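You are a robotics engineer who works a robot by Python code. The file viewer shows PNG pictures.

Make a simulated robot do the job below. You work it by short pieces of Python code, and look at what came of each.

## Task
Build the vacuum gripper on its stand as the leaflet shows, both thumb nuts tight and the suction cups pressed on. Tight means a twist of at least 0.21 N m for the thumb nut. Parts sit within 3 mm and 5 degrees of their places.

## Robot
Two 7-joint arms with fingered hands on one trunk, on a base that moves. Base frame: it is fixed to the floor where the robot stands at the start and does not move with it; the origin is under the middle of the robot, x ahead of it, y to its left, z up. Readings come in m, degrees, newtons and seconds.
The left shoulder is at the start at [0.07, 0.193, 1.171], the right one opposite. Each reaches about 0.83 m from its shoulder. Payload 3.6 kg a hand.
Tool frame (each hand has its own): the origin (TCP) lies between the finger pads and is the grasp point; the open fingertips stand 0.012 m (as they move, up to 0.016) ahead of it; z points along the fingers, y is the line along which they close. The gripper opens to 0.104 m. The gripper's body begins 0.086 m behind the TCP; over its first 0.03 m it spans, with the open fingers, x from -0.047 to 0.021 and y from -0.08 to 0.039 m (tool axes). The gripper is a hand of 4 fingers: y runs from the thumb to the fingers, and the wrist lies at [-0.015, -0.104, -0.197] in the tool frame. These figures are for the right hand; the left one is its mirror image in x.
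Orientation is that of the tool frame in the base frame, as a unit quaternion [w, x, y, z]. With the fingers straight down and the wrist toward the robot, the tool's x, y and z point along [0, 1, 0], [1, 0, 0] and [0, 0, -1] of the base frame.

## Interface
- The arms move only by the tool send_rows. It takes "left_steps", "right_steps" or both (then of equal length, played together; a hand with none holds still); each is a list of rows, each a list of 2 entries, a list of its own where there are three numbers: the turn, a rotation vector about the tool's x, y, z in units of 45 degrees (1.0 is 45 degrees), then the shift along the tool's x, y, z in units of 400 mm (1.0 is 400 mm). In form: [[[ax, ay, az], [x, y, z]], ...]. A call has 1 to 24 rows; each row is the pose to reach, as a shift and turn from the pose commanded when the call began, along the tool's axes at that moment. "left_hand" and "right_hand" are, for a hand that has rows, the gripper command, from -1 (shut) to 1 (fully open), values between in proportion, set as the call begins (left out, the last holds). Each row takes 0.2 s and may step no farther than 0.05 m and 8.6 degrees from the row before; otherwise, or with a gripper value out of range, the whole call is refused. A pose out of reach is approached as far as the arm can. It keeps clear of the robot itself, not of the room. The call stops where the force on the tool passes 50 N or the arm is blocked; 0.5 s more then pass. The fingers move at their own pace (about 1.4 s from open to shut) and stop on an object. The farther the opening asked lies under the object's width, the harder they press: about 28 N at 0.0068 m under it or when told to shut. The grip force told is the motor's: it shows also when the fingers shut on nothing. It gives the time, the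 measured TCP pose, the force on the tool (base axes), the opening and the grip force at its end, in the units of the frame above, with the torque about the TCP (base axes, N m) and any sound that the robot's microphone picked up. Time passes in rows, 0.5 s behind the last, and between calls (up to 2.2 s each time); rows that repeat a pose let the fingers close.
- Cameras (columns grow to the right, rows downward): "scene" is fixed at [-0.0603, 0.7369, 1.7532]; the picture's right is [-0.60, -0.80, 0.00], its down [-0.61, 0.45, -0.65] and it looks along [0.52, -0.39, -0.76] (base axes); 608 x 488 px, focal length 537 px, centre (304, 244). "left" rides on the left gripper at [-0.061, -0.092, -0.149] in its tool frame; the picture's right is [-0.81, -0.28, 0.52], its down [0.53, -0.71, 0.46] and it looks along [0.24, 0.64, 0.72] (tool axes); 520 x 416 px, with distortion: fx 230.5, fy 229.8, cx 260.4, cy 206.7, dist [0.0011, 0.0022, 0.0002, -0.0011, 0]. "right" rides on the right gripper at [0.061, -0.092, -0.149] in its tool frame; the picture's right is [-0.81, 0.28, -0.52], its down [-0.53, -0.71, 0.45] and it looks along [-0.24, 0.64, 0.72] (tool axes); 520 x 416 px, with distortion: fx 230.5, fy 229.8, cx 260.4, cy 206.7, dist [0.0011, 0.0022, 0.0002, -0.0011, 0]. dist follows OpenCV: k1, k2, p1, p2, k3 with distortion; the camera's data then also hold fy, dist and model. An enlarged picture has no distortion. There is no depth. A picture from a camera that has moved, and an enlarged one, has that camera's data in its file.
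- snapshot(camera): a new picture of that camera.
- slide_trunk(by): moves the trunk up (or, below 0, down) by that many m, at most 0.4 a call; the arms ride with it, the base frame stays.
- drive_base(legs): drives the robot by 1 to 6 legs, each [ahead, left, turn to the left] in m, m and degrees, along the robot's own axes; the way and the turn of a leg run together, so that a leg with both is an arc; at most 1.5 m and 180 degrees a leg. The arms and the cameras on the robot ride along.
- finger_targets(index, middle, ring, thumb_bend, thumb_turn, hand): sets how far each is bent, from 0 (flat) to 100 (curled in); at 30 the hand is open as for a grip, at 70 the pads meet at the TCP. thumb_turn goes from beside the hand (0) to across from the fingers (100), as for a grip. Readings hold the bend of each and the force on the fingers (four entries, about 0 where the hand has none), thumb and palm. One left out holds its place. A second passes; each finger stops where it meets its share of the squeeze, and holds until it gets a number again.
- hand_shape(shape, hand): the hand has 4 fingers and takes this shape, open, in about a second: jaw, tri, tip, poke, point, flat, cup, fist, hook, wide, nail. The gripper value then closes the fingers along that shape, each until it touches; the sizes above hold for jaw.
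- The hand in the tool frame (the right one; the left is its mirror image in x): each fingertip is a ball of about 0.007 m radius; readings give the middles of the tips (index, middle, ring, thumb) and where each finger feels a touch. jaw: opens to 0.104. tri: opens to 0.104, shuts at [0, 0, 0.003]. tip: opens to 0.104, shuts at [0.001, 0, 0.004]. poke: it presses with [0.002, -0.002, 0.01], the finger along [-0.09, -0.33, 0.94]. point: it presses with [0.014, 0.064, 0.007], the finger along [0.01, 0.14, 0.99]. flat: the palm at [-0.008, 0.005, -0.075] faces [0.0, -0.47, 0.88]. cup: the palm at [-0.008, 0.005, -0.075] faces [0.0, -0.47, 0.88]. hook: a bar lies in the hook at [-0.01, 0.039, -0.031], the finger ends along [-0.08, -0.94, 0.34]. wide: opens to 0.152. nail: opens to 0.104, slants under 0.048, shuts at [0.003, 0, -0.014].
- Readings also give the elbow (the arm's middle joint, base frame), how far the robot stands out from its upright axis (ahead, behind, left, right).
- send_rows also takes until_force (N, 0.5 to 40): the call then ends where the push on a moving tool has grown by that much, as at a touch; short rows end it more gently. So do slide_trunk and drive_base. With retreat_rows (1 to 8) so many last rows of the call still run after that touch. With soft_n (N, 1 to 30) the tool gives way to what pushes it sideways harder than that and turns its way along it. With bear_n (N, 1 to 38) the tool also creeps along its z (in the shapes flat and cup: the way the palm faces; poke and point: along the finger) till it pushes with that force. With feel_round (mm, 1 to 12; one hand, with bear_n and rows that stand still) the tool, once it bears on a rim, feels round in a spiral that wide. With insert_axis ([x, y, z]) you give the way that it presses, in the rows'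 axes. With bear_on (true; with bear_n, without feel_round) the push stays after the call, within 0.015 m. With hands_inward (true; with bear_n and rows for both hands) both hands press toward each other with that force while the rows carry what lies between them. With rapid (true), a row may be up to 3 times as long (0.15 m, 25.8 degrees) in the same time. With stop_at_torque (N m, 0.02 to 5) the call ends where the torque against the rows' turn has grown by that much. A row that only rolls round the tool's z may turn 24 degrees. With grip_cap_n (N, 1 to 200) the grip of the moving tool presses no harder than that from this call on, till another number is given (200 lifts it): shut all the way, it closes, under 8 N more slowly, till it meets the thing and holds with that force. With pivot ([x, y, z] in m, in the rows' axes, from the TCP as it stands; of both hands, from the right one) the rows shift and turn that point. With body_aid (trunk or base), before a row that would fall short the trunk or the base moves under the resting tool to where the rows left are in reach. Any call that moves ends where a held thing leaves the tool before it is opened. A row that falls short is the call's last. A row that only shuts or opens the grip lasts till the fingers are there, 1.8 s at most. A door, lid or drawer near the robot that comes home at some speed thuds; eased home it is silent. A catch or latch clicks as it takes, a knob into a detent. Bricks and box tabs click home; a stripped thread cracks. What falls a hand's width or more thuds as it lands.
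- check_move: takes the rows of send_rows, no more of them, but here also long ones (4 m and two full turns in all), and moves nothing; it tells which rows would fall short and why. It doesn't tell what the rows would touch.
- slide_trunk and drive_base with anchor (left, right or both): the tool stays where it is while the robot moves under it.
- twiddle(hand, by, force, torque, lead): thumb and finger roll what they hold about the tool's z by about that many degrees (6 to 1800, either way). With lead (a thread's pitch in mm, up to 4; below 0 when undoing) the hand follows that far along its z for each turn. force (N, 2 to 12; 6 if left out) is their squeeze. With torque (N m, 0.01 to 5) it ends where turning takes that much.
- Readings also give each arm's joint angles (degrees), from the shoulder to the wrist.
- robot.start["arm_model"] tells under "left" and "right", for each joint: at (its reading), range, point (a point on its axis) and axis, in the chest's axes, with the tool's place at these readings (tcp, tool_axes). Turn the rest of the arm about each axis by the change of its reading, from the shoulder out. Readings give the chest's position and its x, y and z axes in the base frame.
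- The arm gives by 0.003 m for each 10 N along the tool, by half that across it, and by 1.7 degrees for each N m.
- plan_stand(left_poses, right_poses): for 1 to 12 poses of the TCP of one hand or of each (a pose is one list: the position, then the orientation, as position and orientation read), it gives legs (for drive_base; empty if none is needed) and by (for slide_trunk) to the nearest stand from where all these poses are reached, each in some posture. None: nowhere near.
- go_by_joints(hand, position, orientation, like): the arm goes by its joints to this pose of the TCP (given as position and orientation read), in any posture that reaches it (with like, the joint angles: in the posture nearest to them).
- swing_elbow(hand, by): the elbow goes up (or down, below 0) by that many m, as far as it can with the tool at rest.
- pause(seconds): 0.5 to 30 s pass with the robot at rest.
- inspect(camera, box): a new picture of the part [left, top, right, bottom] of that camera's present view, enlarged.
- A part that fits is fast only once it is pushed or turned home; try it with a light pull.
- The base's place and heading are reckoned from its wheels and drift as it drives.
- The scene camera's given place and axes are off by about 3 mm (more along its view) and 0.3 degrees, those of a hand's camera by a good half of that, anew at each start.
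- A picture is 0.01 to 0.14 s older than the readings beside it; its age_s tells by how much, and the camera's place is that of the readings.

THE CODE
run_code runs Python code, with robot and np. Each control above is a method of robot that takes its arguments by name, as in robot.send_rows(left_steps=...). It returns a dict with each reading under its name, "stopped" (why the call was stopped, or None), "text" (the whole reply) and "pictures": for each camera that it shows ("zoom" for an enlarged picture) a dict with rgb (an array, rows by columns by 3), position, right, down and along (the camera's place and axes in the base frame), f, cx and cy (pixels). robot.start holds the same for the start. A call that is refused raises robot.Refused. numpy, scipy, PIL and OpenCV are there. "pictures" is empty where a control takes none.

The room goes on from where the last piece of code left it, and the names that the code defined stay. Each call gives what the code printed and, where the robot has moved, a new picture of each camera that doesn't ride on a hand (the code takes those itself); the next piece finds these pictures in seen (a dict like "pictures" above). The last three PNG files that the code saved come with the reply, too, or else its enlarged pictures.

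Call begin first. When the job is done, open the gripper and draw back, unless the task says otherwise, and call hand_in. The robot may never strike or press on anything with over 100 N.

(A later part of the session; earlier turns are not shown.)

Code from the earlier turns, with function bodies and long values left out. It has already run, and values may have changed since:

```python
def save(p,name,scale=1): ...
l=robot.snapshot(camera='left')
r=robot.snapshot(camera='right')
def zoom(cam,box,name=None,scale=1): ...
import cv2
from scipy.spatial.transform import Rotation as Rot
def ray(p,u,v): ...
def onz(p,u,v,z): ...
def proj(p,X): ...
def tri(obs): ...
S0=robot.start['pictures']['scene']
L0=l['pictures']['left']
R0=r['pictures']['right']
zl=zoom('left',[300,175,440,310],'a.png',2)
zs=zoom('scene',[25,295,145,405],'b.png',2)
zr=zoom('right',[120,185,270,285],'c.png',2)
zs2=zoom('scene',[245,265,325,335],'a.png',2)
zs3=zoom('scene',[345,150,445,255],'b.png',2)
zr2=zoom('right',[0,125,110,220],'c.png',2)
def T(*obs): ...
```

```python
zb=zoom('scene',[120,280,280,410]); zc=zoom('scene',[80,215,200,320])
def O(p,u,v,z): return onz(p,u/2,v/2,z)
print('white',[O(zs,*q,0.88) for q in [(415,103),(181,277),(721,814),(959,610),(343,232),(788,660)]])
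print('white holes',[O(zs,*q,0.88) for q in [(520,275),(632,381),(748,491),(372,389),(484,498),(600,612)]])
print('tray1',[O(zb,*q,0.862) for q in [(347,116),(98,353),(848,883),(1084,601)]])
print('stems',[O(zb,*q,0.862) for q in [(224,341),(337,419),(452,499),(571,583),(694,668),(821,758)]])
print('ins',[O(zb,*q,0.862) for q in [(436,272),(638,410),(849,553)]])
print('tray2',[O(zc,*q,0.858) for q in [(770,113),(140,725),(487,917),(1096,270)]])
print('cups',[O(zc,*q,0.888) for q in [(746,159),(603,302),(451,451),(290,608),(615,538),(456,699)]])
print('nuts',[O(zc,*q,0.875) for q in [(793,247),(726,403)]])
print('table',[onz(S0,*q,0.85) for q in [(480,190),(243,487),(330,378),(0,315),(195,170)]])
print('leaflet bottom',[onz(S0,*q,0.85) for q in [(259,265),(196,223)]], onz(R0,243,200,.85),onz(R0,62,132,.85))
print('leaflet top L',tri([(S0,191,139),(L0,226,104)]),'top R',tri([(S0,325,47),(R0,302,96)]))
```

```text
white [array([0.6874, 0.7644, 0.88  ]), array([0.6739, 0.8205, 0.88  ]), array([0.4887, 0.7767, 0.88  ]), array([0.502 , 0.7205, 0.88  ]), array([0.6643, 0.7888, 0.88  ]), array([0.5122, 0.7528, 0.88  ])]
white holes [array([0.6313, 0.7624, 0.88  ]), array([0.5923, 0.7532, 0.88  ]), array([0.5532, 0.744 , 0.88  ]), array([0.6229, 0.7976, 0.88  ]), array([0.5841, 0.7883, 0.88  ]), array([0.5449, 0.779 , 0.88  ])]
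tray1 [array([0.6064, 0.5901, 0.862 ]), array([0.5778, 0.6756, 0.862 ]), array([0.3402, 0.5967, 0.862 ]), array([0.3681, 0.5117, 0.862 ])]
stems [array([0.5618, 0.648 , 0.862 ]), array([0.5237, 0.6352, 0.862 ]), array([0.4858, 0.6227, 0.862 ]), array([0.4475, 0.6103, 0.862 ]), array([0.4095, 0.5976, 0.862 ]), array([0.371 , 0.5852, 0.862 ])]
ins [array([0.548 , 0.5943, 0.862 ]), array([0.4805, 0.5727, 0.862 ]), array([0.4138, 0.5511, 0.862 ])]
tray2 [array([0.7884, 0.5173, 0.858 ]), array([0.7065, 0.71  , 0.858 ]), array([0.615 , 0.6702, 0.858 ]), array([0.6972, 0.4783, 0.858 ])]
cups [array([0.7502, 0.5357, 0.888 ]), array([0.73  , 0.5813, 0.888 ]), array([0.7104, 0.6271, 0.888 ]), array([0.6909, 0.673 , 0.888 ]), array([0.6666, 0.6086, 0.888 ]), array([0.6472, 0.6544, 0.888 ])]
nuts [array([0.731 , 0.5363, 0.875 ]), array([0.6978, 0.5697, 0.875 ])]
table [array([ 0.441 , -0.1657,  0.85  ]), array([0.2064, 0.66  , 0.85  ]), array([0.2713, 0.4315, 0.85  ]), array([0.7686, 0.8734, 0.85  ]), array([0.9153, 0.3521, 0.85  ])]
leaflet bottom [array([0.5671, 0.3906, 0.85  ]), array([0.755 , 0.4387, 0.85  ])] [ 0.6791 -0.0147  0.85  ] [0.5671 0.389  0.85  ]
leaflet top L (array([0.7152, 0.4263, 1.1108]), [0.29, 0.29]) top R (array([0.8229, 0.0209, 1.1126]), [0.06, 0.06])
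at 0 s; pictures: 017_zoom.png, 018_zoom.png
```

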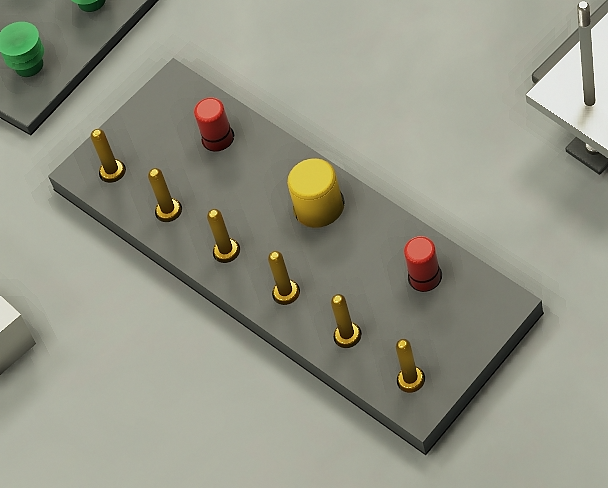

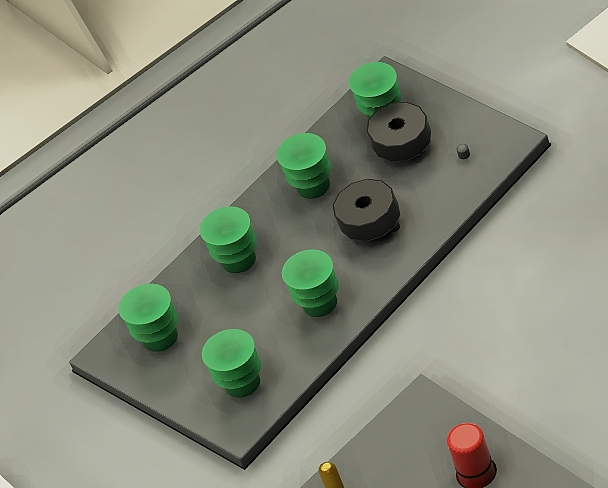

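```python
R_DOWN=np.array([[0,1,0],[1,0,0],[0,0,-1.]]).T
def Rz(a): return Rot.from_euler('z',a,degrees=True).as_matrix()
def Rd(yaw): return Rz(yaw)@R_DOWN
def q_of(R):
    x,y,z,w=Rot.from_matrix(R).as_quat(); return [float(w),float(x),float(y),float(z)]
def R_of(q): return Rot.from_quat([q[1],q[2],q[3],q[0]]).as_matrix()
def PS(p,yaw): return [float(a) for a in p]+q_of(Rd(yaw))
Lp=[PS((0.75,0.536,0.885),-15),PS((0.691,0.673,0.885),0),PS((0.588,0.771,0.87),-76.5),PS((0.371,0.585,0.89),0),PS((0.446,0.361,0.94),14),PS((0.446,0.361,1.06),14),PS((0.464,0.285,0.99),14),PS((0.75,0.536,0.98),-15)]
Rp=[PS((0.4725,0.06,0.87),15),PS((0.584,0.021,0.865),15),PS((0.446,0.361,0.92),14),PS((0.446,0.361,1.06),14)]
for a,b in [(Lp,Rp),(Lp,None),(None,Rp)]:
    kw={}
    if a: kw['left_poses']=a
    if b: kw['right_poses']=b
    try: print(robot.plan_stand(**kw))
    except Exception as e: print('ERR',e)
Lp2=list(Lp);Lp2[2]=PS((0.588,0.771,0.87),103.5)
print(robot.plan_stand(left_poses=Lp2,right_poses=Rp))
```

```text
{'stopped': None, 'text': 'legs: None\nby: None', 'legs': None, 'by': None, 'pictures': {}}
{'stopped': None, 'text': 'legs: [[0.15, 0.45, 0.0], [0.0, 0.0, 15.0]]\nby: 0.1', 'legs': [[0.15, 0.45, 0.0], [0.0, 0.0, 15.0]], 'by': 0.1, 'pictures': {}}
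{'stopped': None, 'text': 'legs: [[0.0, 0.15, 0.0]]\nby: 0.0', 'legs': [[0.0, 0.15, 0.0]], 'by': 0.0, 'pictures': {}}
{'stopped': None, 'text': 'legs: [[0.0, 0.225, 0.0], [0.0, 0.0, -15.0]]\nby: -0.2', 'legs': [[0.0, 0.225, 0.0], [0.0, 0.0, -15.0]], 'by': -0.2, 'pictures': {}}
at 0 s; pictures: scene
```

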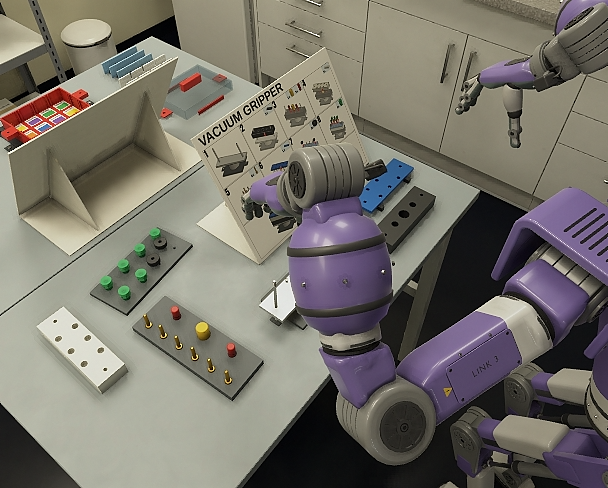

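```python
from scipy.optimize import least_squares
AM=robot.start['arm_model']
def fk_chest(h,q):
    m=AM[h]; R=np.eye(3); t=np.zeros(3); pts=[]
    for i in range(7):
        a=np.array(m['axis'][i]);a=a/np.linalg.norm(a); p=np.array(m['point'][i])
        pts.append(R@p+t)
        Ri=Rot.from_rotvec(a*np.radians(q[i]-m['at'][i])).as_matrix()
        ti=p-Ri@p
        t=R@ti+t; R=R@Ri
    return R@np.array(m['tcp'])+t, R@np.array(m['tool_axes']).T, np.array(pts)
def chest_of(r): return np.array(r['chest position']),np.array(r['chest axes']).T
def fk(h,q,ch):
    p,R,pts=fk_chest(h,q); return ch[0]+ch[1]@p, ch[1]@R, ch[0]+pts@ch[1].T
ch0=chest_of(robot.start)
for h in('left','right'):
    p,R,pts=fk(h,robot.start[h+'_joint angles'],ch0); print(p,robot.start[h+'_position']);print(R);print(pts)
def ik(h,p,R,ch,q0,margin=0,w=0.002):
    rg=np.array(AM[h]['range']); lo=rg[:,0]+margin; hi=rg[:,1]-margin
    q0=np.clip(np.array(q0,float),lo+1e-3,hi-1e-3)
    def f(q):
        pp,RR,_=fk(h,q,ch)
        return np.r_[(pp-p)*100,Rot.from_matrix(RR@R.T).as_rotvec()*20,(q-q0)*w*0.05]
    s=least_squares(f,q0,bounds=(lo,hi),max_nfev=60)
    return s.x,np.linalg.norm(s.fun[:3])*10,np.degrees(np.linalg.norm(s.fun[3:6])/20)
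import time
zoom('scene',[380,170,608,488],'a.png',2)
```

```text
[0.386  0.4355 1.1489] [0.3865, 0.4353, 1.1489]
[[ 0.0007  1.     -0.0008]
 [ 1.     -0.0007 -0.0001]
 [-0.0001 -0.0008 -1.    ]]
[[0.0693 0.1251 1.1717]
 [0.0693 0.1931 1.1717]
 [0.0694 0.2852 1.1549]
 [0.09   0.5037 1.1359]
 [0.157  0.5056 1.2057]
 [0.2817 0.4506 1.3463]
 [0.3148 0.4506 1.3024]]
[0.3533 0.0333 1.185 ] [0.354, 0.0336, 1.1836]
[[ 0.0006  1.      0.0024]
 [ 1.     -0.0007 -0.0002]
 [-0.0002  0.0024 -1.    ]]
[[ 0.0693 -0.1241  1.1717]
 [ 0.0693 -0.1921  1.1717]
 [ 0.1528 -0.2147  1.2076]
 [ 0.3485 -0.242   1.3049]
 [ 0.332  -0.1538  1.3409]
 [ 0.2484  0.0185  1.382 ]
 [ 0.2815  0.0184  1.3382]]
at 0 s; pictures: a.png
```

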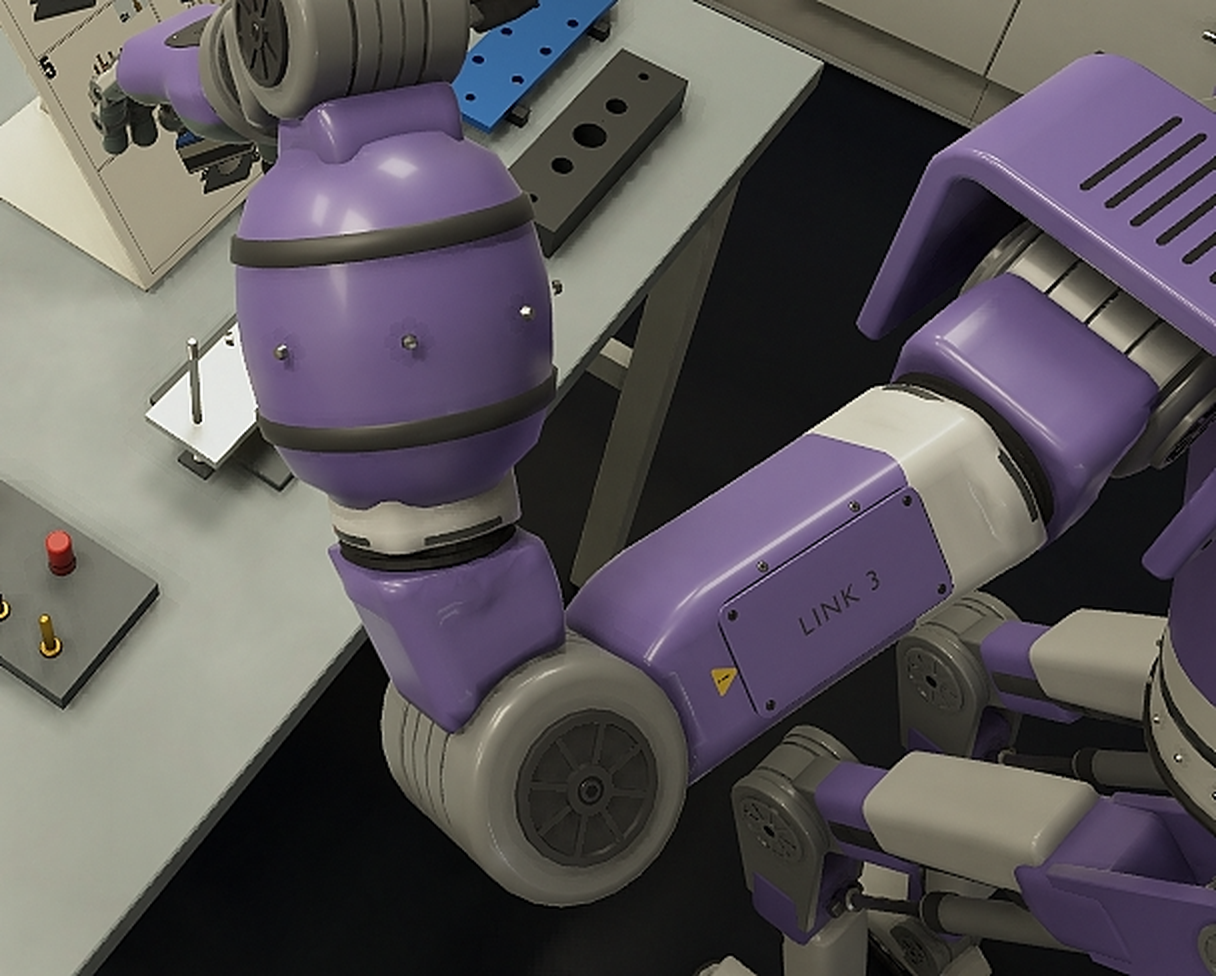

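```python
TR=[(0,robot.start['chest position'],robot.start['chest axes'])]
def brief(r,h=None):
    hs=[h] if h else ['left','right']
    s=f"t={r['t']} stopped={r['stopped']}"
    for h in hs:
        R=R_of(r[h+'_orientation']); yaw=np.degrees(np.arctan2(R[1,1],R[0,1])); tilt=np.degrees(np.arccos(np.clip(-R[2,2],-1,1)))
        s+=f"\n {h}: p={r[h+'_position']} yaw={yaw:.1f} tilt={tilt:.1f} F={r[h+'_contact_force']} M={r[h+'_torque']} w={r[h+'_grip_width']} gf={r[h+'_gripper_force']} q={r[h+'_joint angles']}"
    print(s)
for b in (0.06,0.06):
    r=robot.slide_trunk(by=b); brief(r); print(r['chest position'],r['chest axes'],r['trunk travel left (down, up)'],r['stands out'])
    TR.append((TR[-1][0]+b,r['chest position'],r['chest axes']))
print(r['text'])
```

```text
t=1.3 stopped=None
 left: p=[0.3868, 0.4352, 1.2061] yaw=-0.0 tilt=0.4 F=[-0.5, 1.2, -0.1] M=[0.02, 0.03, -0.02] w=0.1036 gf=0.1 q=[34.6, 78.6, 30.6, 111.9, 82.8, -100.2, 16.1]
 right: p=[0.3543, 0.0324, 1.2433] yaw=0.0 tilt=0.1 F=[0.7, -1.1, 0.1] M=[0.02, -0.01, -0.01] w=0.1035 gf=0.1 q=[132.9, 15.2, -67.2, 119.6, -94.1, 113.3, -79.4]
[0.033, -0.0001, 1.2456] [[0.9328, 0.0, -0.3603], [0.0, 1.0, -0.0001], [0.3603, 0.0, 0.9328]] [-0.464, 0.072] [0.463, 0.26, 0.566, 0.317]
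t=2.6 stopped=None
 left: p=[0.3858, 0.4348, 1.2667] yaw=-0.0 tilt=0.4 F=[-0.2, 0.0, -1.1] M=[0.01, 0.0, 0.03] w=0.1036 gf=0.0 q=[32.8, 91.4, 6.4, 106.4, 89.4, -82.9, 16.7]
 right: p=[0.3542, 0.0323, 1.302] yaw=0.0 tilt=0.2 F=[-0.3, 0.2, 0.4] M=[0.02, 0.0, -0.01] w=0.1035 gf=0.1 q=[122.2, 17.5, -72.8, 114.8, -97.3, 107.3, -85.8]
[-0.0054, -0.0002, 1.3071] [[0.9859, 0.0, -0.1676], [0.0, 1.0, 0.0], [0.1676, 0.0, 0.9859]] [-0.524, 0.012] [0.463, 0.26, 0.563, 0.322]
t: 2.6
left_position: [0.3858, 0.4348, 1.2667]
left_orientation: [-0.001, 0.707, 0.707, -0.003]
left_contact_force: [-0.2, 0.0, -1.1]
left_torque: [0.01, 0.0, 0.03]
left_grip_width: 0.1036
left_gripper_force: 0.0
left_shape: jaw
left_bend: [30.0, 30.0, 30.0, 30.0, 97.0]
left_finger forces: [0.0, 0.0, 0.0, 0.1, 0.1, 0.0]
left_fingertips: [[-0.0067, 0.0567, 0.0035], [0.0109, 0.0585, 0.0041], [0.0278, 0.0603, 0.0005], [0.0003, -0.0599, 0.0016]]
left_joint angles: [32.8, 91.4, 6.4, 106.4, 89.4, -82.9, 16.7]
left_elbow: [0.034, 0.5048, 1.3267]
right_position: [0.3542, 0.0323, 1.302]
right_orientation: [-0.001, 0.707, 0.707, -0.001]
right_contact_force: [-0.3, 0.2, 0.4]
right_torque: [0.02, 0.0, -0.01]
right_grip_width: 0.1035
right_gripper_force: 0.1
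right_shape: jaw
right_bend: [30.0, 30.0, 30.0, 30.0, 97.0]
right_finger forces: [0.1, 0.0, 0.0, 0.1, 0.0, 0.0]
right_fingertips: [[0.0057, 0.0576, 0.0034], [-0.0113, 0.0599, 0.0041], [-0.0274, 0.0589, -0.0007], [-0.0005, -0.0589, 0.0017]]
right_joint angles: [122.2, 17.5, -72.8, 114.8, -97.3, 107.3, -85.8]
right_elbow: [0.2922, -0.2599, 1.4275]
trunk travel left (down, up): [-0.524, 0.012]
robot x, y, heading: [0.0002, 0.0003, 0.2]
stands out: [0.463, 0.26, 0.563, 0.322]
chest position: [-0.0054, -0.0002, 1.3071]
chest axes: [[0.9859, 0.0, -0.1676], [0.0, 1.0, 0.0], [0.1676, 0.0, 0.9859]]
at 3 s; pictures: scene
```

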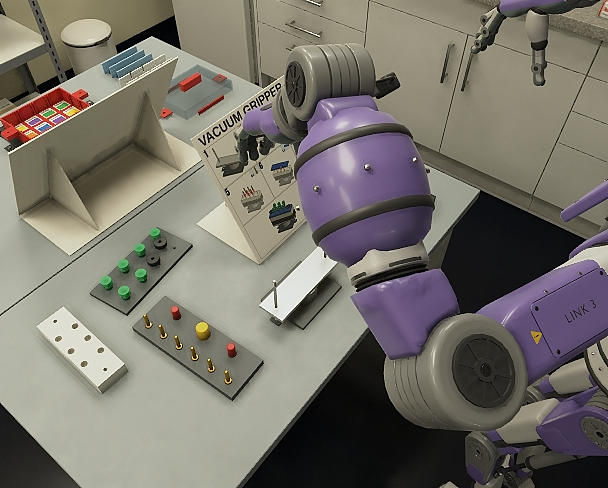

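```python
REF={}
REF['stand']=zoom('scene',[250,240,351,332],'a.png',2)
REF['nuts']=zoom('scene',[130,220,200,276],'b.png',2)
TH=15.9
U=np.array([np.cos(np.radians(TH)),np.sin(np.radians(TH)),0]);V=np.array([-U[1],U[0],0])
def chest_at(u,v,head,k):
    c=np.array(TR[k][1]);A=np.array(TR[k][2]).T
    return u*U+v*V+Rz(head)@c, Rz(head)@A
seeds={'left':[[28,80,45,114,86,-101,17],[33,91,6,106,89,-83,17],[60,30,60,90,90,-80,60],[100,20,70,90,95,-90,80]],
       'right':[[28,80,-45,114,-86,101,-17],[33,91,-6,106,-89,83,-17],[60,30,-60,90,-90,80,-60],[100,20,-70,90,-95,90,-80]]}
def best_margin(h,p,yaw,ch):
    for m in (20,10,2):
        for s in seeds[h][1:3]:
            q,e,a=ik(h,np.array(p),Rd(yaw),ch,s,margin=m)
            if e<1 and a<0.5: return m,q
    return -1,q
t0=time.time()
tasks=[('left',(0.75,0.536,0.885),[-15,15]),('left',(0.691,0.673,0.885),[-15,15]),('left',(0.588,0.771,0.87),[-76.5,103.5]),('left',(0.371,0.585,0.89),[-15,15]),('left',(0.446,0.361,0.94),[14,-20]),('left',(0.446,0.361,1.04),[14,-20]),
('right',(0.4725,0.06,0.87),[15]),('right',(0.584,0.021,0.865),[15]),('right',(0.446,0.361,0.92),[14]),('right',(0.446,0.361,1.04),[14])]
for (u,v,k) in [(0.15,0.2,0),(0.15,0.2,1),(0.2,0.3,1),(0.1,0.25,0)]:
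    ch=chest_at(u,v,TH,k)
    print(u,v,k,[[best_margin(h,p,y,ch)[0] for y in ys] for h,p,ys in tasks],round(time.time()-t0))
```

```text
0.15 0.2 0 [[20, 20], [20, 20], [-1, 20], [2, -1], [2, 2], [2, 2], [-1], [10], [10], [10]] 12
0.15 0.2 1 [[-1, 20], [20, 20], [-1, 20], [10, 2], [2, 2], [2, 2], [2], [20], [10], [10]] 27
0.2 0.3 1 [[20, 20], [20, 20], [20, 20], [-1, -1], [10, 10], [10, 2], [2], [20], [-1], [-1]] 39
0.1 0.25 0 [[-1, -1], [-1, 20], [-1, 20], [10, 2], [10, 10], [10, 10], [2], [20], [10], [10]] 55
at 3 s; pictures: a.png, b.png
```

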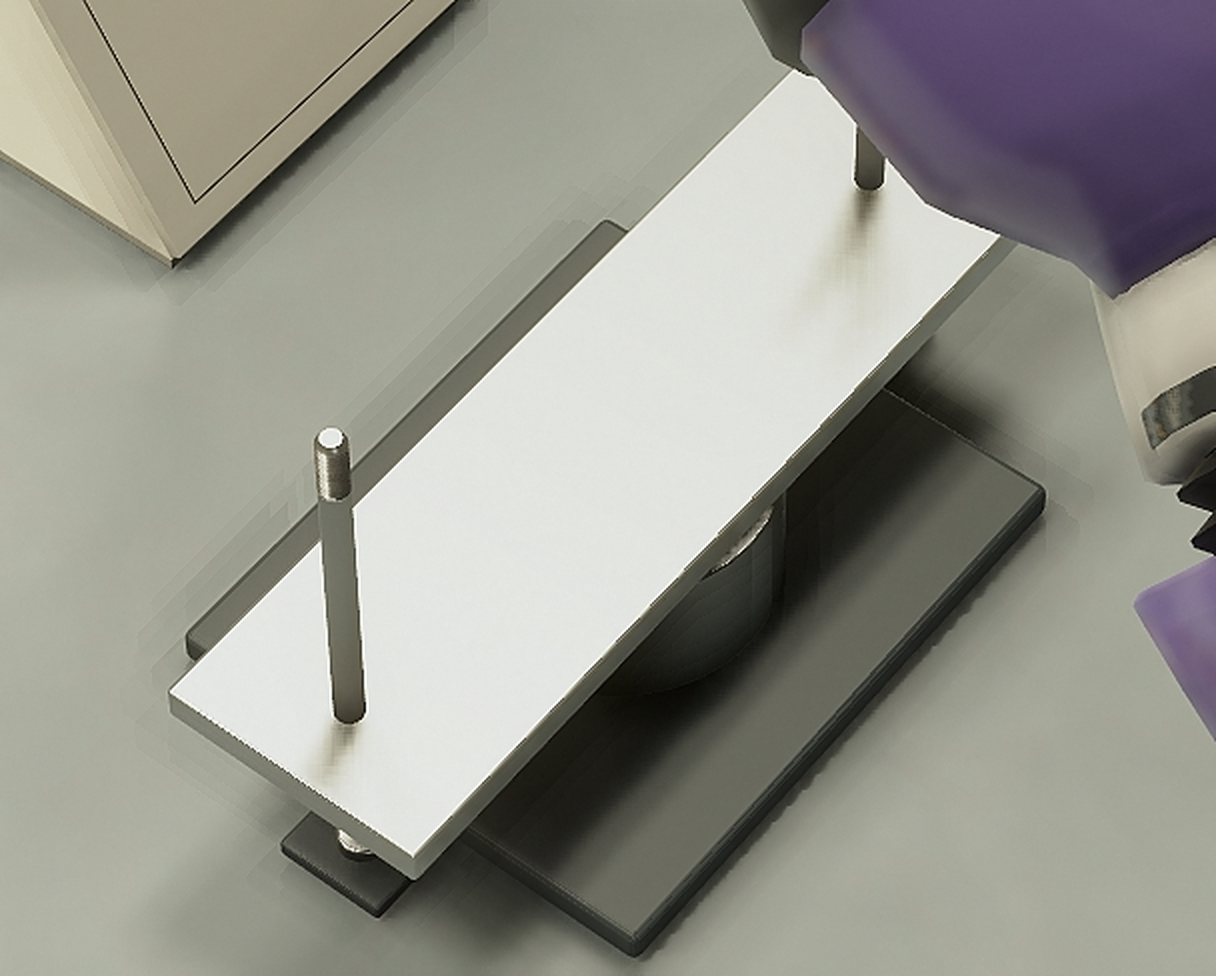

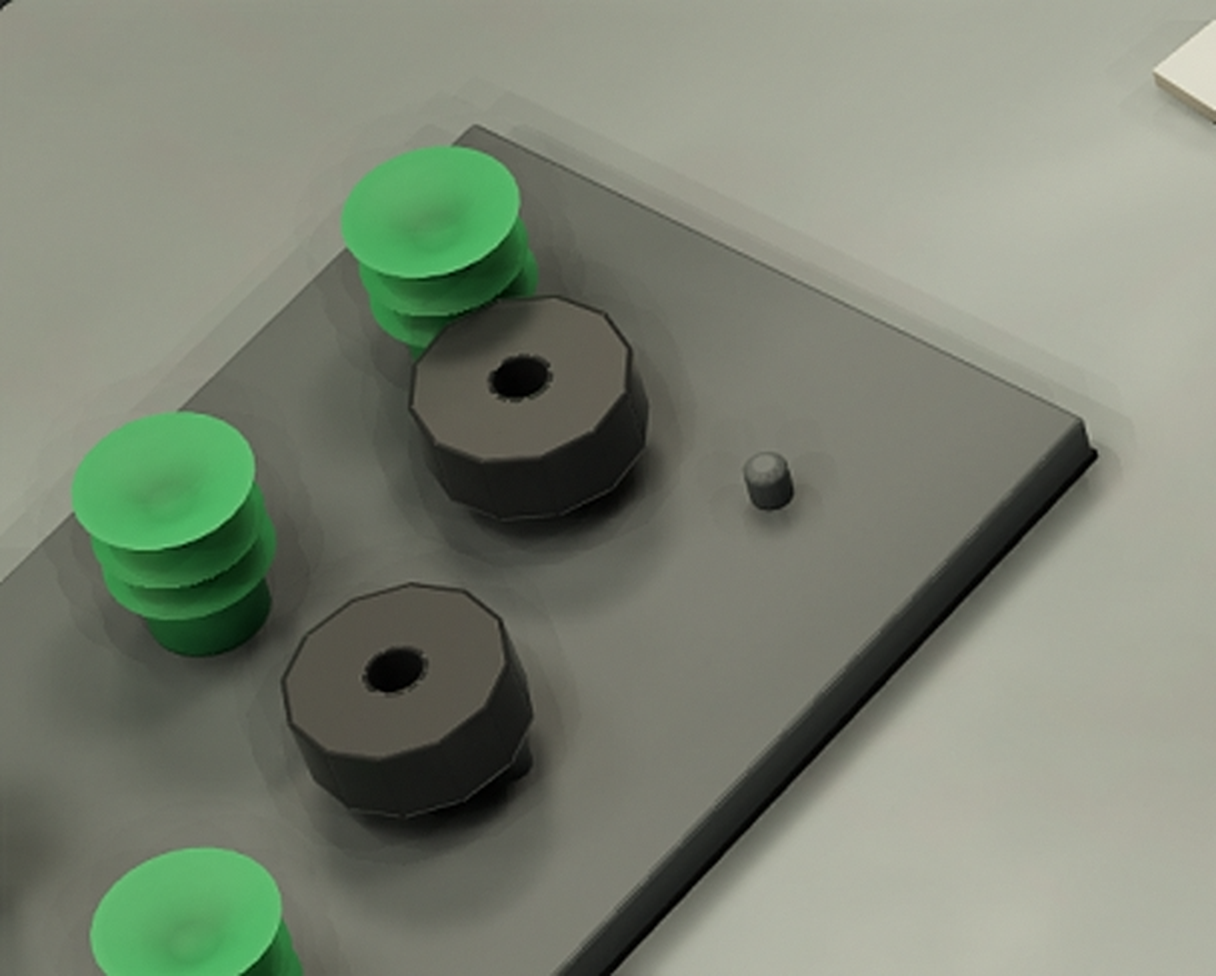

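```python
def rod(a,th):
    K=np.array([[0,-a[2],a[1]],[a[2],0,-a[0]],[-a[1],a[0],0]]); return np.eye(3)+np.sin(th)*K+(1-np.cos(th))*K@K
_A={h:(np.array(AM[h]['axis'])/np.linalg.norm(AM[h]['axis'],axis=1)[:,None],np.array(AM[h]['point']),np.array(AM[h]['at']),np.array(AM[h]['tcp']),np.array(AM[h]['tool_axes']).T,np.array(AM[h]['range'])) for h in AM}
def fkj(h,q):
    ax,pt,at,tcp,TA,rg=_A[h];R=np.eye(3);t=np.zeros(3);P=np.zeros((7,3));W=np.zeros((7,3))
    for i in range(7):
        P[i]=R@pt[i]+t;W[i]=R@ax[i];Ri=rod(ax[i],np.radians(q[i]-at[i]));t=R@(pt[i]-Ri@pt[i])+t;R=R@Ri
    p=R@tcp+t
    return p,R@TA,np.vstack([np.cross(W,p-P).T,W.T]),P
def ik2(h,p,R,ch,q0,it=60):
    rg=_A[h][5];mid=rg.mean(1);half=(rg[:,1]-rg[:,0])/2
    pc=ch[1].T@(np.array(p)-ch[0]);Rc=ch[1].T@R;q=np.array(q0,float)
    for k in range(it):
        pp,RR,J,P=fkj(h,q)
        e=np.r_[pc-pp,0.3*Rot.from_matrix(Rc@RR.T).as_rotvec()];J=J.copy();J[3:]*=0.3
        Ji=J.T@np.linalg.inv(J@J.T+1e-4*np.eye(6))
        dq=Ji@e
        if k<it-8:
            m1=q-rg[:,0];m2=rg[:,1]-q
            g=np.exp(-m1/12)-np.exp(-m2/12)
            dq+=(np.eye(7)-Ji@J)@g*0.5
        n=np.abs(dq).max()
        if n>0.3: dq*=0.3/n
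        q=np.clip(q+np.degrees(dq),rg[:,0],rg[:,1])
    pp,RR,J,P=fkj(h,q)
    err=np.linalg.norm(pc-pp)*1000+np.degrees(np.linalg.norm(Rot.from_matrix(Rc@RR.T).as_rotvec()))
    mg=np.minimum(q-rg[:,0],rg[:,1]-q)
    return q,err,mg
def bm(h,p,yaw,ch):
    q,e,mg=ik2(h,p,Rd(yaw),ch,seeds[h][0])
    return f"{mg.min():.0f}j{mg.argmin()+1}" if e<1.5 else "--"
tasks=[('left',(0.75,0.536,0.885),[-15,15]),('left',(0.691,0.673,0.885),[-15,15]),('left',(0.588,0.771,0.87),[-76.5,103.5]),('left',(0.371,0.585,0.89),[-15,15]),('left',(0.446,0.361,0.94),[14,-20]),('left',(0.446,0.361,1.04),[14,-20]),
('right',(0.4725,0.06,0.87),[15]),('right',(0.584,0.021,0.865),[15]),('right',(0.446,0.361,0.92),[14]),('right',(0.446,0.361,1.04),[14])]
t0=time.time()
for k in (0,1,2):
  for u in (0.0,0.07,0.14,0.2):
    for v in (0.15,0.25):
        ch=chest_at(u,v,TH,k)
        print(k,u,v,' | '.join(','.join(bm(h,p,y,ch) for y in ys) for h,p,ys in tasks))
print(time.time()-t0)
```

```text
0 0.0 0.15 --,-- | --,-- | --,-- | 41j4,31j4 | 3j2,9j2 | 5j2,11j2 | 16j4 | 33j5 | 32j2 | 32j6
0 0.0 0.25 --,-- | --,-- | --,-- | 24j2,20j2 | --,-- | --,-- | 23j4 | 23j7 | 33j4 | 32j6
0 0.07 0.15 --,-- | --,-- | --,-- | 26j4,16j4 | 5j2,14j2 | 8j2,16j2 | 2j4 | 26j4 | 31j2 | 28j6
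0 0.07 0.25 --,-- | --,-- | --,-- | 17j4,10j4 | --,-- | --,-- | 10j4 | 29j7 | 19j4 | 19j4
0 0.14 0.15 --,-- | --,3j2 | --,-- | 13j4,3j4 | --,2j4 | 1j4,3j4 | -- | 12j4 | 21j4 | 21j4
0 0.14 0.25 --,-- | --,-- | --,-- | 3j4,-- | --,-- | --,-- | -- | 23j4 | 6j4 | 6j4
0 0.2 0.15 1j2,-- | 13j1,13j2 | --,10j2 | 4j4,-- | --,-- | --,-- | -- | 1j4 | 13j4 | 14j4
0 0.2 0.25 --,-- | 7j2,6j2 | 1j1,3j2 | --,-- | --,-- | --,-- | -- | 14j4 | -- | --
1 0.0 0.15 --,-- | --,-- | --,-- | 50j4,40j4 | --,3j2 | 2j2,8j2 | 13j5 | 29j5 | 30j2 | 32j2
1 0.0 0.25 --,-- | --,-- | --,-- | 41j4,34j4 | --,-- | --,-- | 22j5 | 26j7 | 27j5 | 37j4
1 0.07 0.15 --,-- | --,-- | --,-- | 34j4,25j4 | 1j2,23j4 | 5j2,13j2 | 5j5 | 20j5 | 30j2 | 32j2
1 0.07 0.25 --,-- | --,-- | --,-- | 26j4,19j4 | --,-- | --,-- | 13j5 | 33j7 | 24j5 | 21j4
1 0.14 0.15 --,-- | --,-- | --,-- | 22j4,12j4 | 6j4,9j4 | 2j4,5j4 | -- | 13j5 | 27j2 | 23j4
1 0.14 0.25 --,-- | --,-- | --,-- | 12j4,6j4 | --,-- | --,-- | -- | 25j5 | 13j4 | 8j4
1 0.2 0.15 --,-- | 48j4,4j2 | --,1j1 | 13j4,4j4 | --,-- | --,-- | -- | 5j5 | 19j4 | 14j4
1 0.2 0.25 --,-- | --,-- | --,-- | 2j4,-- | --,5j4 | --,-- | -- | 11j5 | 4j4 | --
2 0.0 0.15 --,-- | --,-- | --,-- | 55j6,56j6 | 40j6,54j2 | --,-- | 9j5 | 31j5 | 26j2 | 30j2
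2 0.0 0.25 --,-- | --,-- | --,-- | 58j6,51j4 | --,42j2 | --,-- | 19j5 | 18j7 | 24j5 | 35j5
2 0.07 0.15 --,-- | --,-- | --,-- | 50j4,40j4 | 34j6,37j4 | --,30j4 | 0j5 | 18j5 | 24j5 | 32j2
2 0.07 0.25 --,-- | --,-- | --,-- | 41j4,35j4 | 30j6,43j4 | --,-- | 11j5 | 35j7 | 18j5 | 31j4
2 0.14 0.15 --,-- | --,-- | --,-- | 36j4,27j4 | 20j4,22j4 | 11j4,14j4 | -- | 9j5 | 22j5 | 30j2
2 0.14 0.25 --,-- | --,-- | --,-- | 27j4,21j4 | 23j6,29j4 | --,-- | 8j5 | 23j5 | 14j5 | 16j4
2 0.2 0.15 --,30j4 | --,33j4 | --,-- | 26j4,18j4 | 9j4,11j4 | 0j4,2j4 | -- | 5j5 | 22j5 | 21j4
2 0.2 0.25 --,9j4 | 18j4,43j2 | --,30j4 | 17j4,12j4 | 15j6,18j4 | --,9j4 | 6j5 | 17j5 | 12j5 | 6j4
19.304267406463623
at 3 s; pictures: none, as the robot has not moved
```

```python
def ik2(h,p,R,ch,q0,it=50,gain=0.15):
    rg=_A[h][5]
    pc=ch[1].T@(np.array(p)-ch[0]);Rc=ch[1].T@R;q=np.array(q0,float)
    for k in range(it):
        pp,RR,J,P=fkj(h,q)
        e=np.r_[pc-pp,0.3*Rot.from_matrix(Rc@RR.T).as_rotvec()];J=J.copy();J[3:]*=0.3
        m1=q-rg[:,0];m2=rg[:,1]-q
        w=np.clip(np.minimum(m1,m2)/15,0.05,1)
        Jw=J*w
        Ji=(w[:,None]*Jw.T)@np.linalg.inv(Jw@Jw.T+2e-4*np.eye(6))
        dq=Ji@e
        if k<it-12:
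            g=np.exp(-m1/12)-np.exp(-m2/12)
            n=np.linalg.svd(J)[2][-1]
            dq+=n*np.clip((n@g)*gain*5,-0.1,0.1)
        n=np.abs(dq).max()
        if n>0.25: dq*=0.25/n
        q=np.clip(q+np.degrees(dq),rg[:,0],rg[:,1])
    pp,RR,J,P=fkj(h,q)
    err=np.linalg.norm(pc-pp)*1000+np.degrees(np.linalg.norm(Rot.from_matrix(Rc@RR.T).as_rotvec()))
    mg=np.minimum(q-rg[:,0],rg[:,1]-q)
    return q,err,mg
def bestik(h,p,R,ch):
    best=None
    for s in seeds[h][::2]+[seeds[h][3]]:
        q,e,mg=ik2(h,p,R,ch,s)
        if e<1.5 and (best is None or mg.min()>best[2].min()): best=(q,e,mg)
    return best
def bm(h,p,yaw,ch):
    b=bestik(h,p,Rd(yaw),ch)
    return f"{b[2].min():.0f}j{b[2].argmin()+1}" if b else "--"
t0=time.time()
for k in (0,1,2):
  for u,v in ((0.0,0.2),(0.06,0.2),(0.12,0.2),(0.12,0.28),(0.18,0.2),(0.18,0.28)):
        ch=chest_at(u,v,TH,k)
        print(k,u,v,' | '.join(','.join(bm(h,p,y,ch) for y in ys) for h,p,ys in tasks))
print(time.time()-t0)
```

```text
0 0.0 0.2 --,-- | --,-- | --,-- | 36j4,27j4 | 30j6,35j4 | 32j6,36j4 | 19j4 | 36j7 | 37j5 | 32j6
0 0.06 0.2 --,-- | --,-- | --,-- | 22j4,14j4 | 20j4,21j4 | 21j4,22j4 | 7j4 | 32j4 | 27j4 | 27j4
0 0.12 0.2 9j4,30j2 | 22j4,45j2 | --,19j6 | 11j4,2j4 | 8j4,8j4 | 9j4,10j4 | -- | 20j4 | 16j4 | 16j4
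0 0.12 0.28 --,18j2 | 36j4,40j2 | --,12j6 | 5j4,-- | 19j4,16j4 | 20j4,17j4 | 6j4 | 30j7 | 6j4 | 7j4
0 0.18 0.2 42j2,41j2 | 44j6,42j6 | --,17j6 | 1j4,-- | --,-- | --,-- | -- | 10j4 | 7j4 | 7j4
0 0.18 0.28 35j2,33j2 | 45j6,40j6 | 0j1,22j6 | --,-- | 10j4,6j4 | 11j4,7j4 | -- | 21j4 | -- | --
1 0.0 0.2 --,-- | --,-- | --,-- | 45j4,36j4 | 25j6,39j6 | 32j6,38j6 | 16j5 | 36j5 | 30j5 | 38j6
1 0.06 0.2 --,-- | --,-- | --,-- | 31j4,23j4 | 19j6,28j4 | 23j4,24j4 | 10j5 | 28j5 | 28j5 | 29j4
1 0.12 0.2 --,-- | --,21j4 | --,-- | 20j4,12j4 | 7j6,15j4 | 11j4,11j4 | 7j5 | 22j5 | 23j4 | 18j4
1 0.12 0.28 --,-- | --,29j4 | --,-- | 14j4,9j4 | 7j6,23j4 | 22j4,19j4 | 5j5 | 34j7 | 14j4 | 8j4
1 0.18 0.2 35j2,35j2 | 45j4,47j2 | --,20j6 | 10j4,2j4 | 5j4,4j4 | 0j4,-- | -- | 17j5 | 14j4 | 8j4
1 0.18 0.28 28j2,27j2 | 42j2,42j2 | --,16j6 | 4j4,-- | 8j6,12j4 | 12j4,8j4 | 3j5 | 22j5 | 4j4 | --
2 0.0 0.2 --,-- | --,-- | --,-- | 57j6,53j4 | 39j6,48j2 | 28j6,40j6 | 13j5 | 36j7 | 26j5 | 37j5
2 0.06 0.2 --,-- | --,-- | --,-- | 47j4,39j4 | 32j6,42j4 | 25j6,35j4 | 6j5 | 26j5 | 22j5 | 36j5
2 0.12 0.2 --,-- | --,-- | --,-- | 35j4,27j4 | 26j6,29j4 | 20j4,21j4 | 2j5 | 18j5 | 19j5 | 26j4
2 0.12 0.28 --,-- | --,-- | --,-- | 30j4,24j4 | 20j6,36j4 | 25j6,28j4 | 13j5 | 33j7 | 13j5 | 17j4
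2 0.18 0.2 --,-- | --,22j4 | --,-- | 24j4,17j4 | 17j4,17j4 | 8j4,9j4 | 0j5 | 13j5 | 18j5 | 16j4
2 0.18 0.28 --,-- | --,30j4 | --,-- | 19j4,14j4 | 17j6,24j4 | 19j4,16j4 | 12j5 | 23j5 | 9j5 | 6j4
41.60926055908203
at 3 s; pictures: none, as the robot has not moved
```

```python
tgt=0.125*U+0.255*V; print(tgt)
r=robot.drive_base(legs=[[float((0.255*V)[0]),float((0.255*V)[1]),0],[0,0,TH-0.2]]); brief(r); print(r['robot x, y, heading'])
r=robot.drive_base(legs=[[0.125,0,0]],until_force=10); brief(r); print(r['robot x, y, heading'],r['chest position'],r['stands out'])
l=robot.snapshot(camera='left')['pictures']['left']; rr=robot.snapshot(camera='right')['pictures']['right']
save(l,'l.png',2); save(rr,'r.png',2)
```

```text
[0.0504 0.2795 0.    ]
t=6.4 stopped=None
 left: p=[0.1882, 0.7608, 1.2693] yaw=15.0 tilt=0.0 F=[0.4, 0.1, -1.2] M=[-0.01, 0.0, 0.0] w=0.1036 gf=0.1 q=[32.9, 91.4, 6.6, 106.4, 89.4, -82.8, 16.7]
 right: p=[0.2619, 0.3636, 1.3034] yaw=15.0 tilt=0.1 F=[-0.4, 0.1, -0.6] M=[0.01, -0.03, 0.0] w=0.1035 gf=0.0 q=[122.6, 17.4, -72.6, 114.8, -97.3, 107.4, -85.8]
[-0.0714, 0.2381, 14.9]
t=9.5 stopped=None
 left: p=[0.3139, 0.7916, 1.2685] yaw=14.8 tilt=0.1 F=[0.6, 0.5, 0.6] M=[0.0, 0.03, -0.01] w=0.1036 gf=0.1 q=[32.9, 91.5, 6.6, 106.4, 89.4, -82.8, 16.7]
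 right: p=[0.3842, 0.3947, 1.3043] yaw=14.8 tilt=0.1 F=[0.8, 0.2, 0.2] M=[-0.02, 0.01, 0.04] w=0.1035 gf=0.1 q=[122.6, 17.4, -72.6, 114.8, -97.3, 107.4, -85.8]
[0.0487, 0.2707, 14.6] [0.0439, 0.2714, 1.3071] [0.463, 0.26, 0.564, 0.321]
at 10 s; pictures: scene, l.png, r.png
```

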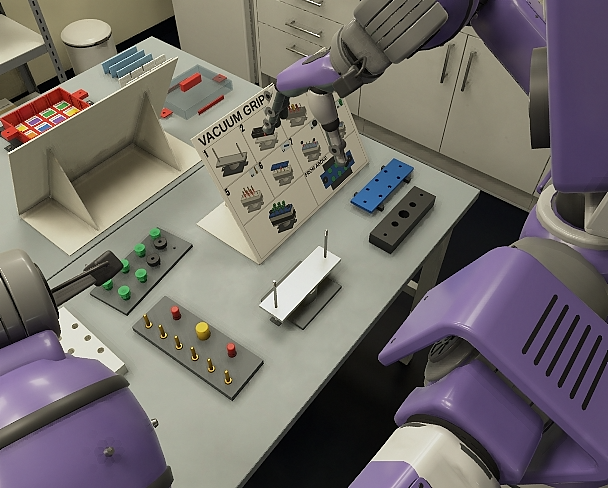

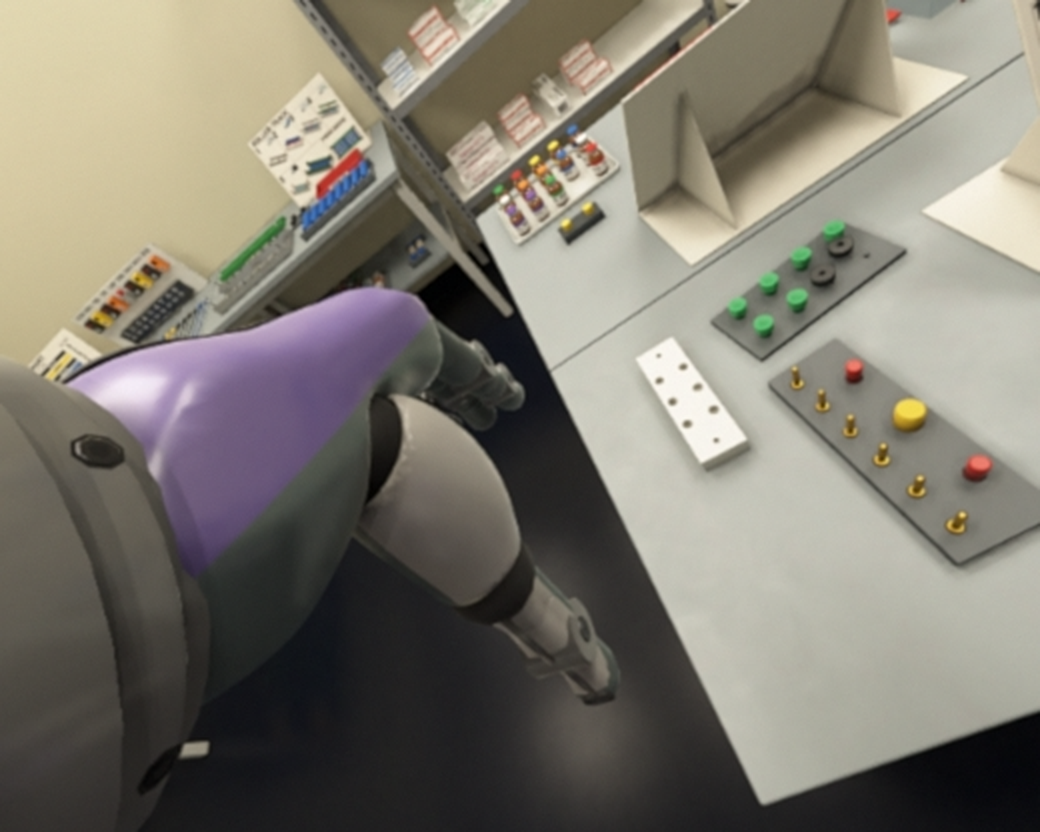

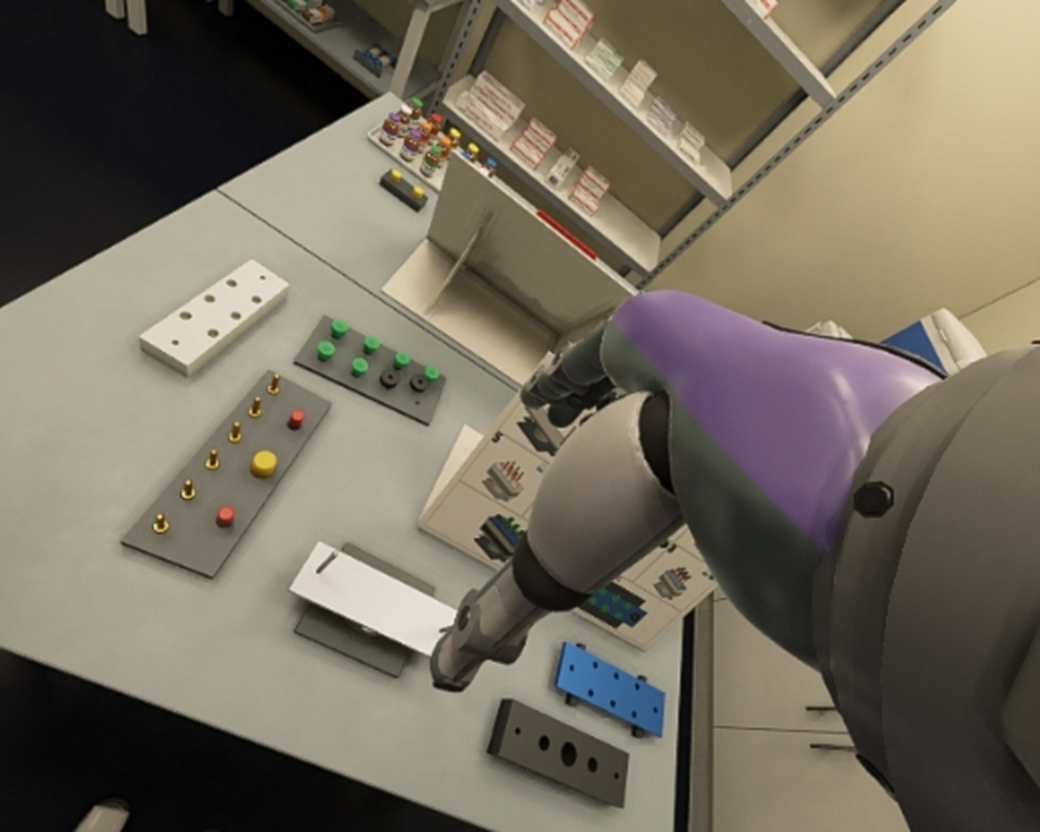

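```python
ST={'r':r}
def upd(r):
    if 'left_position' in r: ST['r']=r
    return r
def pose(h):
    r=ST['r']; return np.array(r[h+'_position']),R_of(r[h+'_orientation'])
def rows_to(h,p,R,step=0.03,astep=6,n=None,ease=True):
    p0,R0=pose(h)
    if R is None: R=R0
    if p is None: p=p0
    d=R0.T@(np.array(p)-p0); rv=Rot.from_matrix(R0.T@R).as_rotvec(degrees=True)
    if n is None:
        m=max(np.linalg.norm(d)/step,np.linalg.norm(rv)/astep)
        n=max(1,int(np.ceil(m*(1.3 if ease else 1))))
    s=np.arange(1,n+1)/n
    if ease and n>2: s=0.5*s+0.5*(1-np.cos(np.pi*s))/2
    return [[list(map(float,rv*t/45)),list(map(float,d*t/0.4))] for t in s]
def move(h,p=None,R=None,step=0.03,astep=6,grip=None,hold=0,quiet=False,**kw):
    p0,R0=pose(h)
    if np.isscalar(R): R=Rd(R)
    if R is None: R=R0
    if p is None: p=p0
    p=np.array(p,float)
    for it in range(6):
        rows=rows_to(h,p,R,step,astep); more=len(rows)+hold>24
        rows=rows[:24] if more else rows+[rows[-1]]*hold
        a={h+'_steps':rows}
        if grip is not None: a[h+'_hand']=grip
        r=upd(robot.send_rows(**a,**kw))
        if r['stopped'] or not more: break
    p1,R1=pose(h); e=np.linalg.norm(p1-p)*1000; ea=np.degrees(Rot.from_matrix(R1.T@R).magnitude())
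    if not quiet or r['stopped']: brief(r,h); print(f'   err {e:.1f}mm {ea:.1f}deg')
    return r
def chk(h,ways):
    p0,R0=pose(h);rows=[]
    for p,R in ways:
        if np.isscalar(R): R=Rd(R)
        rows.append([list(map(float,Rot.from_matrix(R0.T@R).as_rotvec(degrees=True)/45)),list(map(float,R0.T@(np.array(p)-p0)/0.4))])
    return robot.check_move(**{h+'_steps':rows})['text']
print(chk('right',[((0.47,0.06,1.15),15),((0.4725,0.06,0.87),15),((0.47,0.06,1.05),15),((0.446,0.361,1.05),14),((0.446,0.361,0.92),14)]))
print(chk('right',[((0.47,0.06,1.15),15),((0.584,0.021,0.95),15),((0.584,0.021,0.865),15)]))
print(chk('left',[((0.45,0.6,1.1),15),((0.371,0.585,0.89),15),((0.371,0.585,1.05),15),((0.446,0.361,1.05),0),((0.446,0.361,0.94),0)]))
print(chk('left',[((0.5,0.7,1.1),50),((0.588,0.771,1.0),103.5),((0.588,0.771,0.87),103.5)]))
print(chk('left',[((0.6,0.6,1.1),15),((0.75,0.536,0.89),15)]))
```

```text
every row is in reach
right fingertips at the last pose, as now bent (base frame): [[0.501, 0.382, 0.917], [0.506, 0.365, 0.916], [0.51, 0.349, 0.92], [0.389, 0.348, 0.918]]
every row is in reach
right fingertips at the last pose, as now bent (base frame): [[0.639, 0.043, 0.862], [0.644, 0.027, 0.861], [0.648, 0.01, 0.865], [0.527, 0.007, 0.863]]
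left hand would fall short: row 4, 5 (row 4: joint 1, 2 at its end (1 is at the shoulder); short by 0.054 m and 3.0 degrees; another posture of the arm reaches the last pose; with body_aid the robot looks for a place from which the rows are in reach)
left fingertips at the last pose, as now bent (base frame): [[0.503, 0.356, 0.937], [0.504, 0.373, 0.936], [0.505, 0.39, 0.94], [0.386, 0.362, 0.938]]
left hand would fall short: row 2, 3 (row 2: joint 1, 2 at its end (1 is at the shoulder); short by 0.077 m and 27.0 degrees; the last pose is in reach with the trunk moved by -0.2 m; with body_aid the robot looks for a place from which the rows are in reach)
left fingertips at the last pose, as now bent (base frame): [[0.579, 0.83, 0.867], [0.563, 0.827, 0.866], [0.546, 0.824, 0.87], [0.601, 0.715, 0.868]]
left hand would fall short: row 2 (row 2: joint 1, 2 at its end (1 is at the shoulder); short by 0.251 m and 0.0 degrees; the last pose is in reach with the trunk moved by -0.1 m; with body_aid the robot looks for a place from which the rows are in reach)
left fingertips at the last pose, as now bent (base frame): [[0.807, 0.546, 0.887], [0.803, 0.563, 0.886], [0.8, 0.58, 0.89], [0.692, 0.522, 0.888]]
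at 10 s; pictures: scene
```

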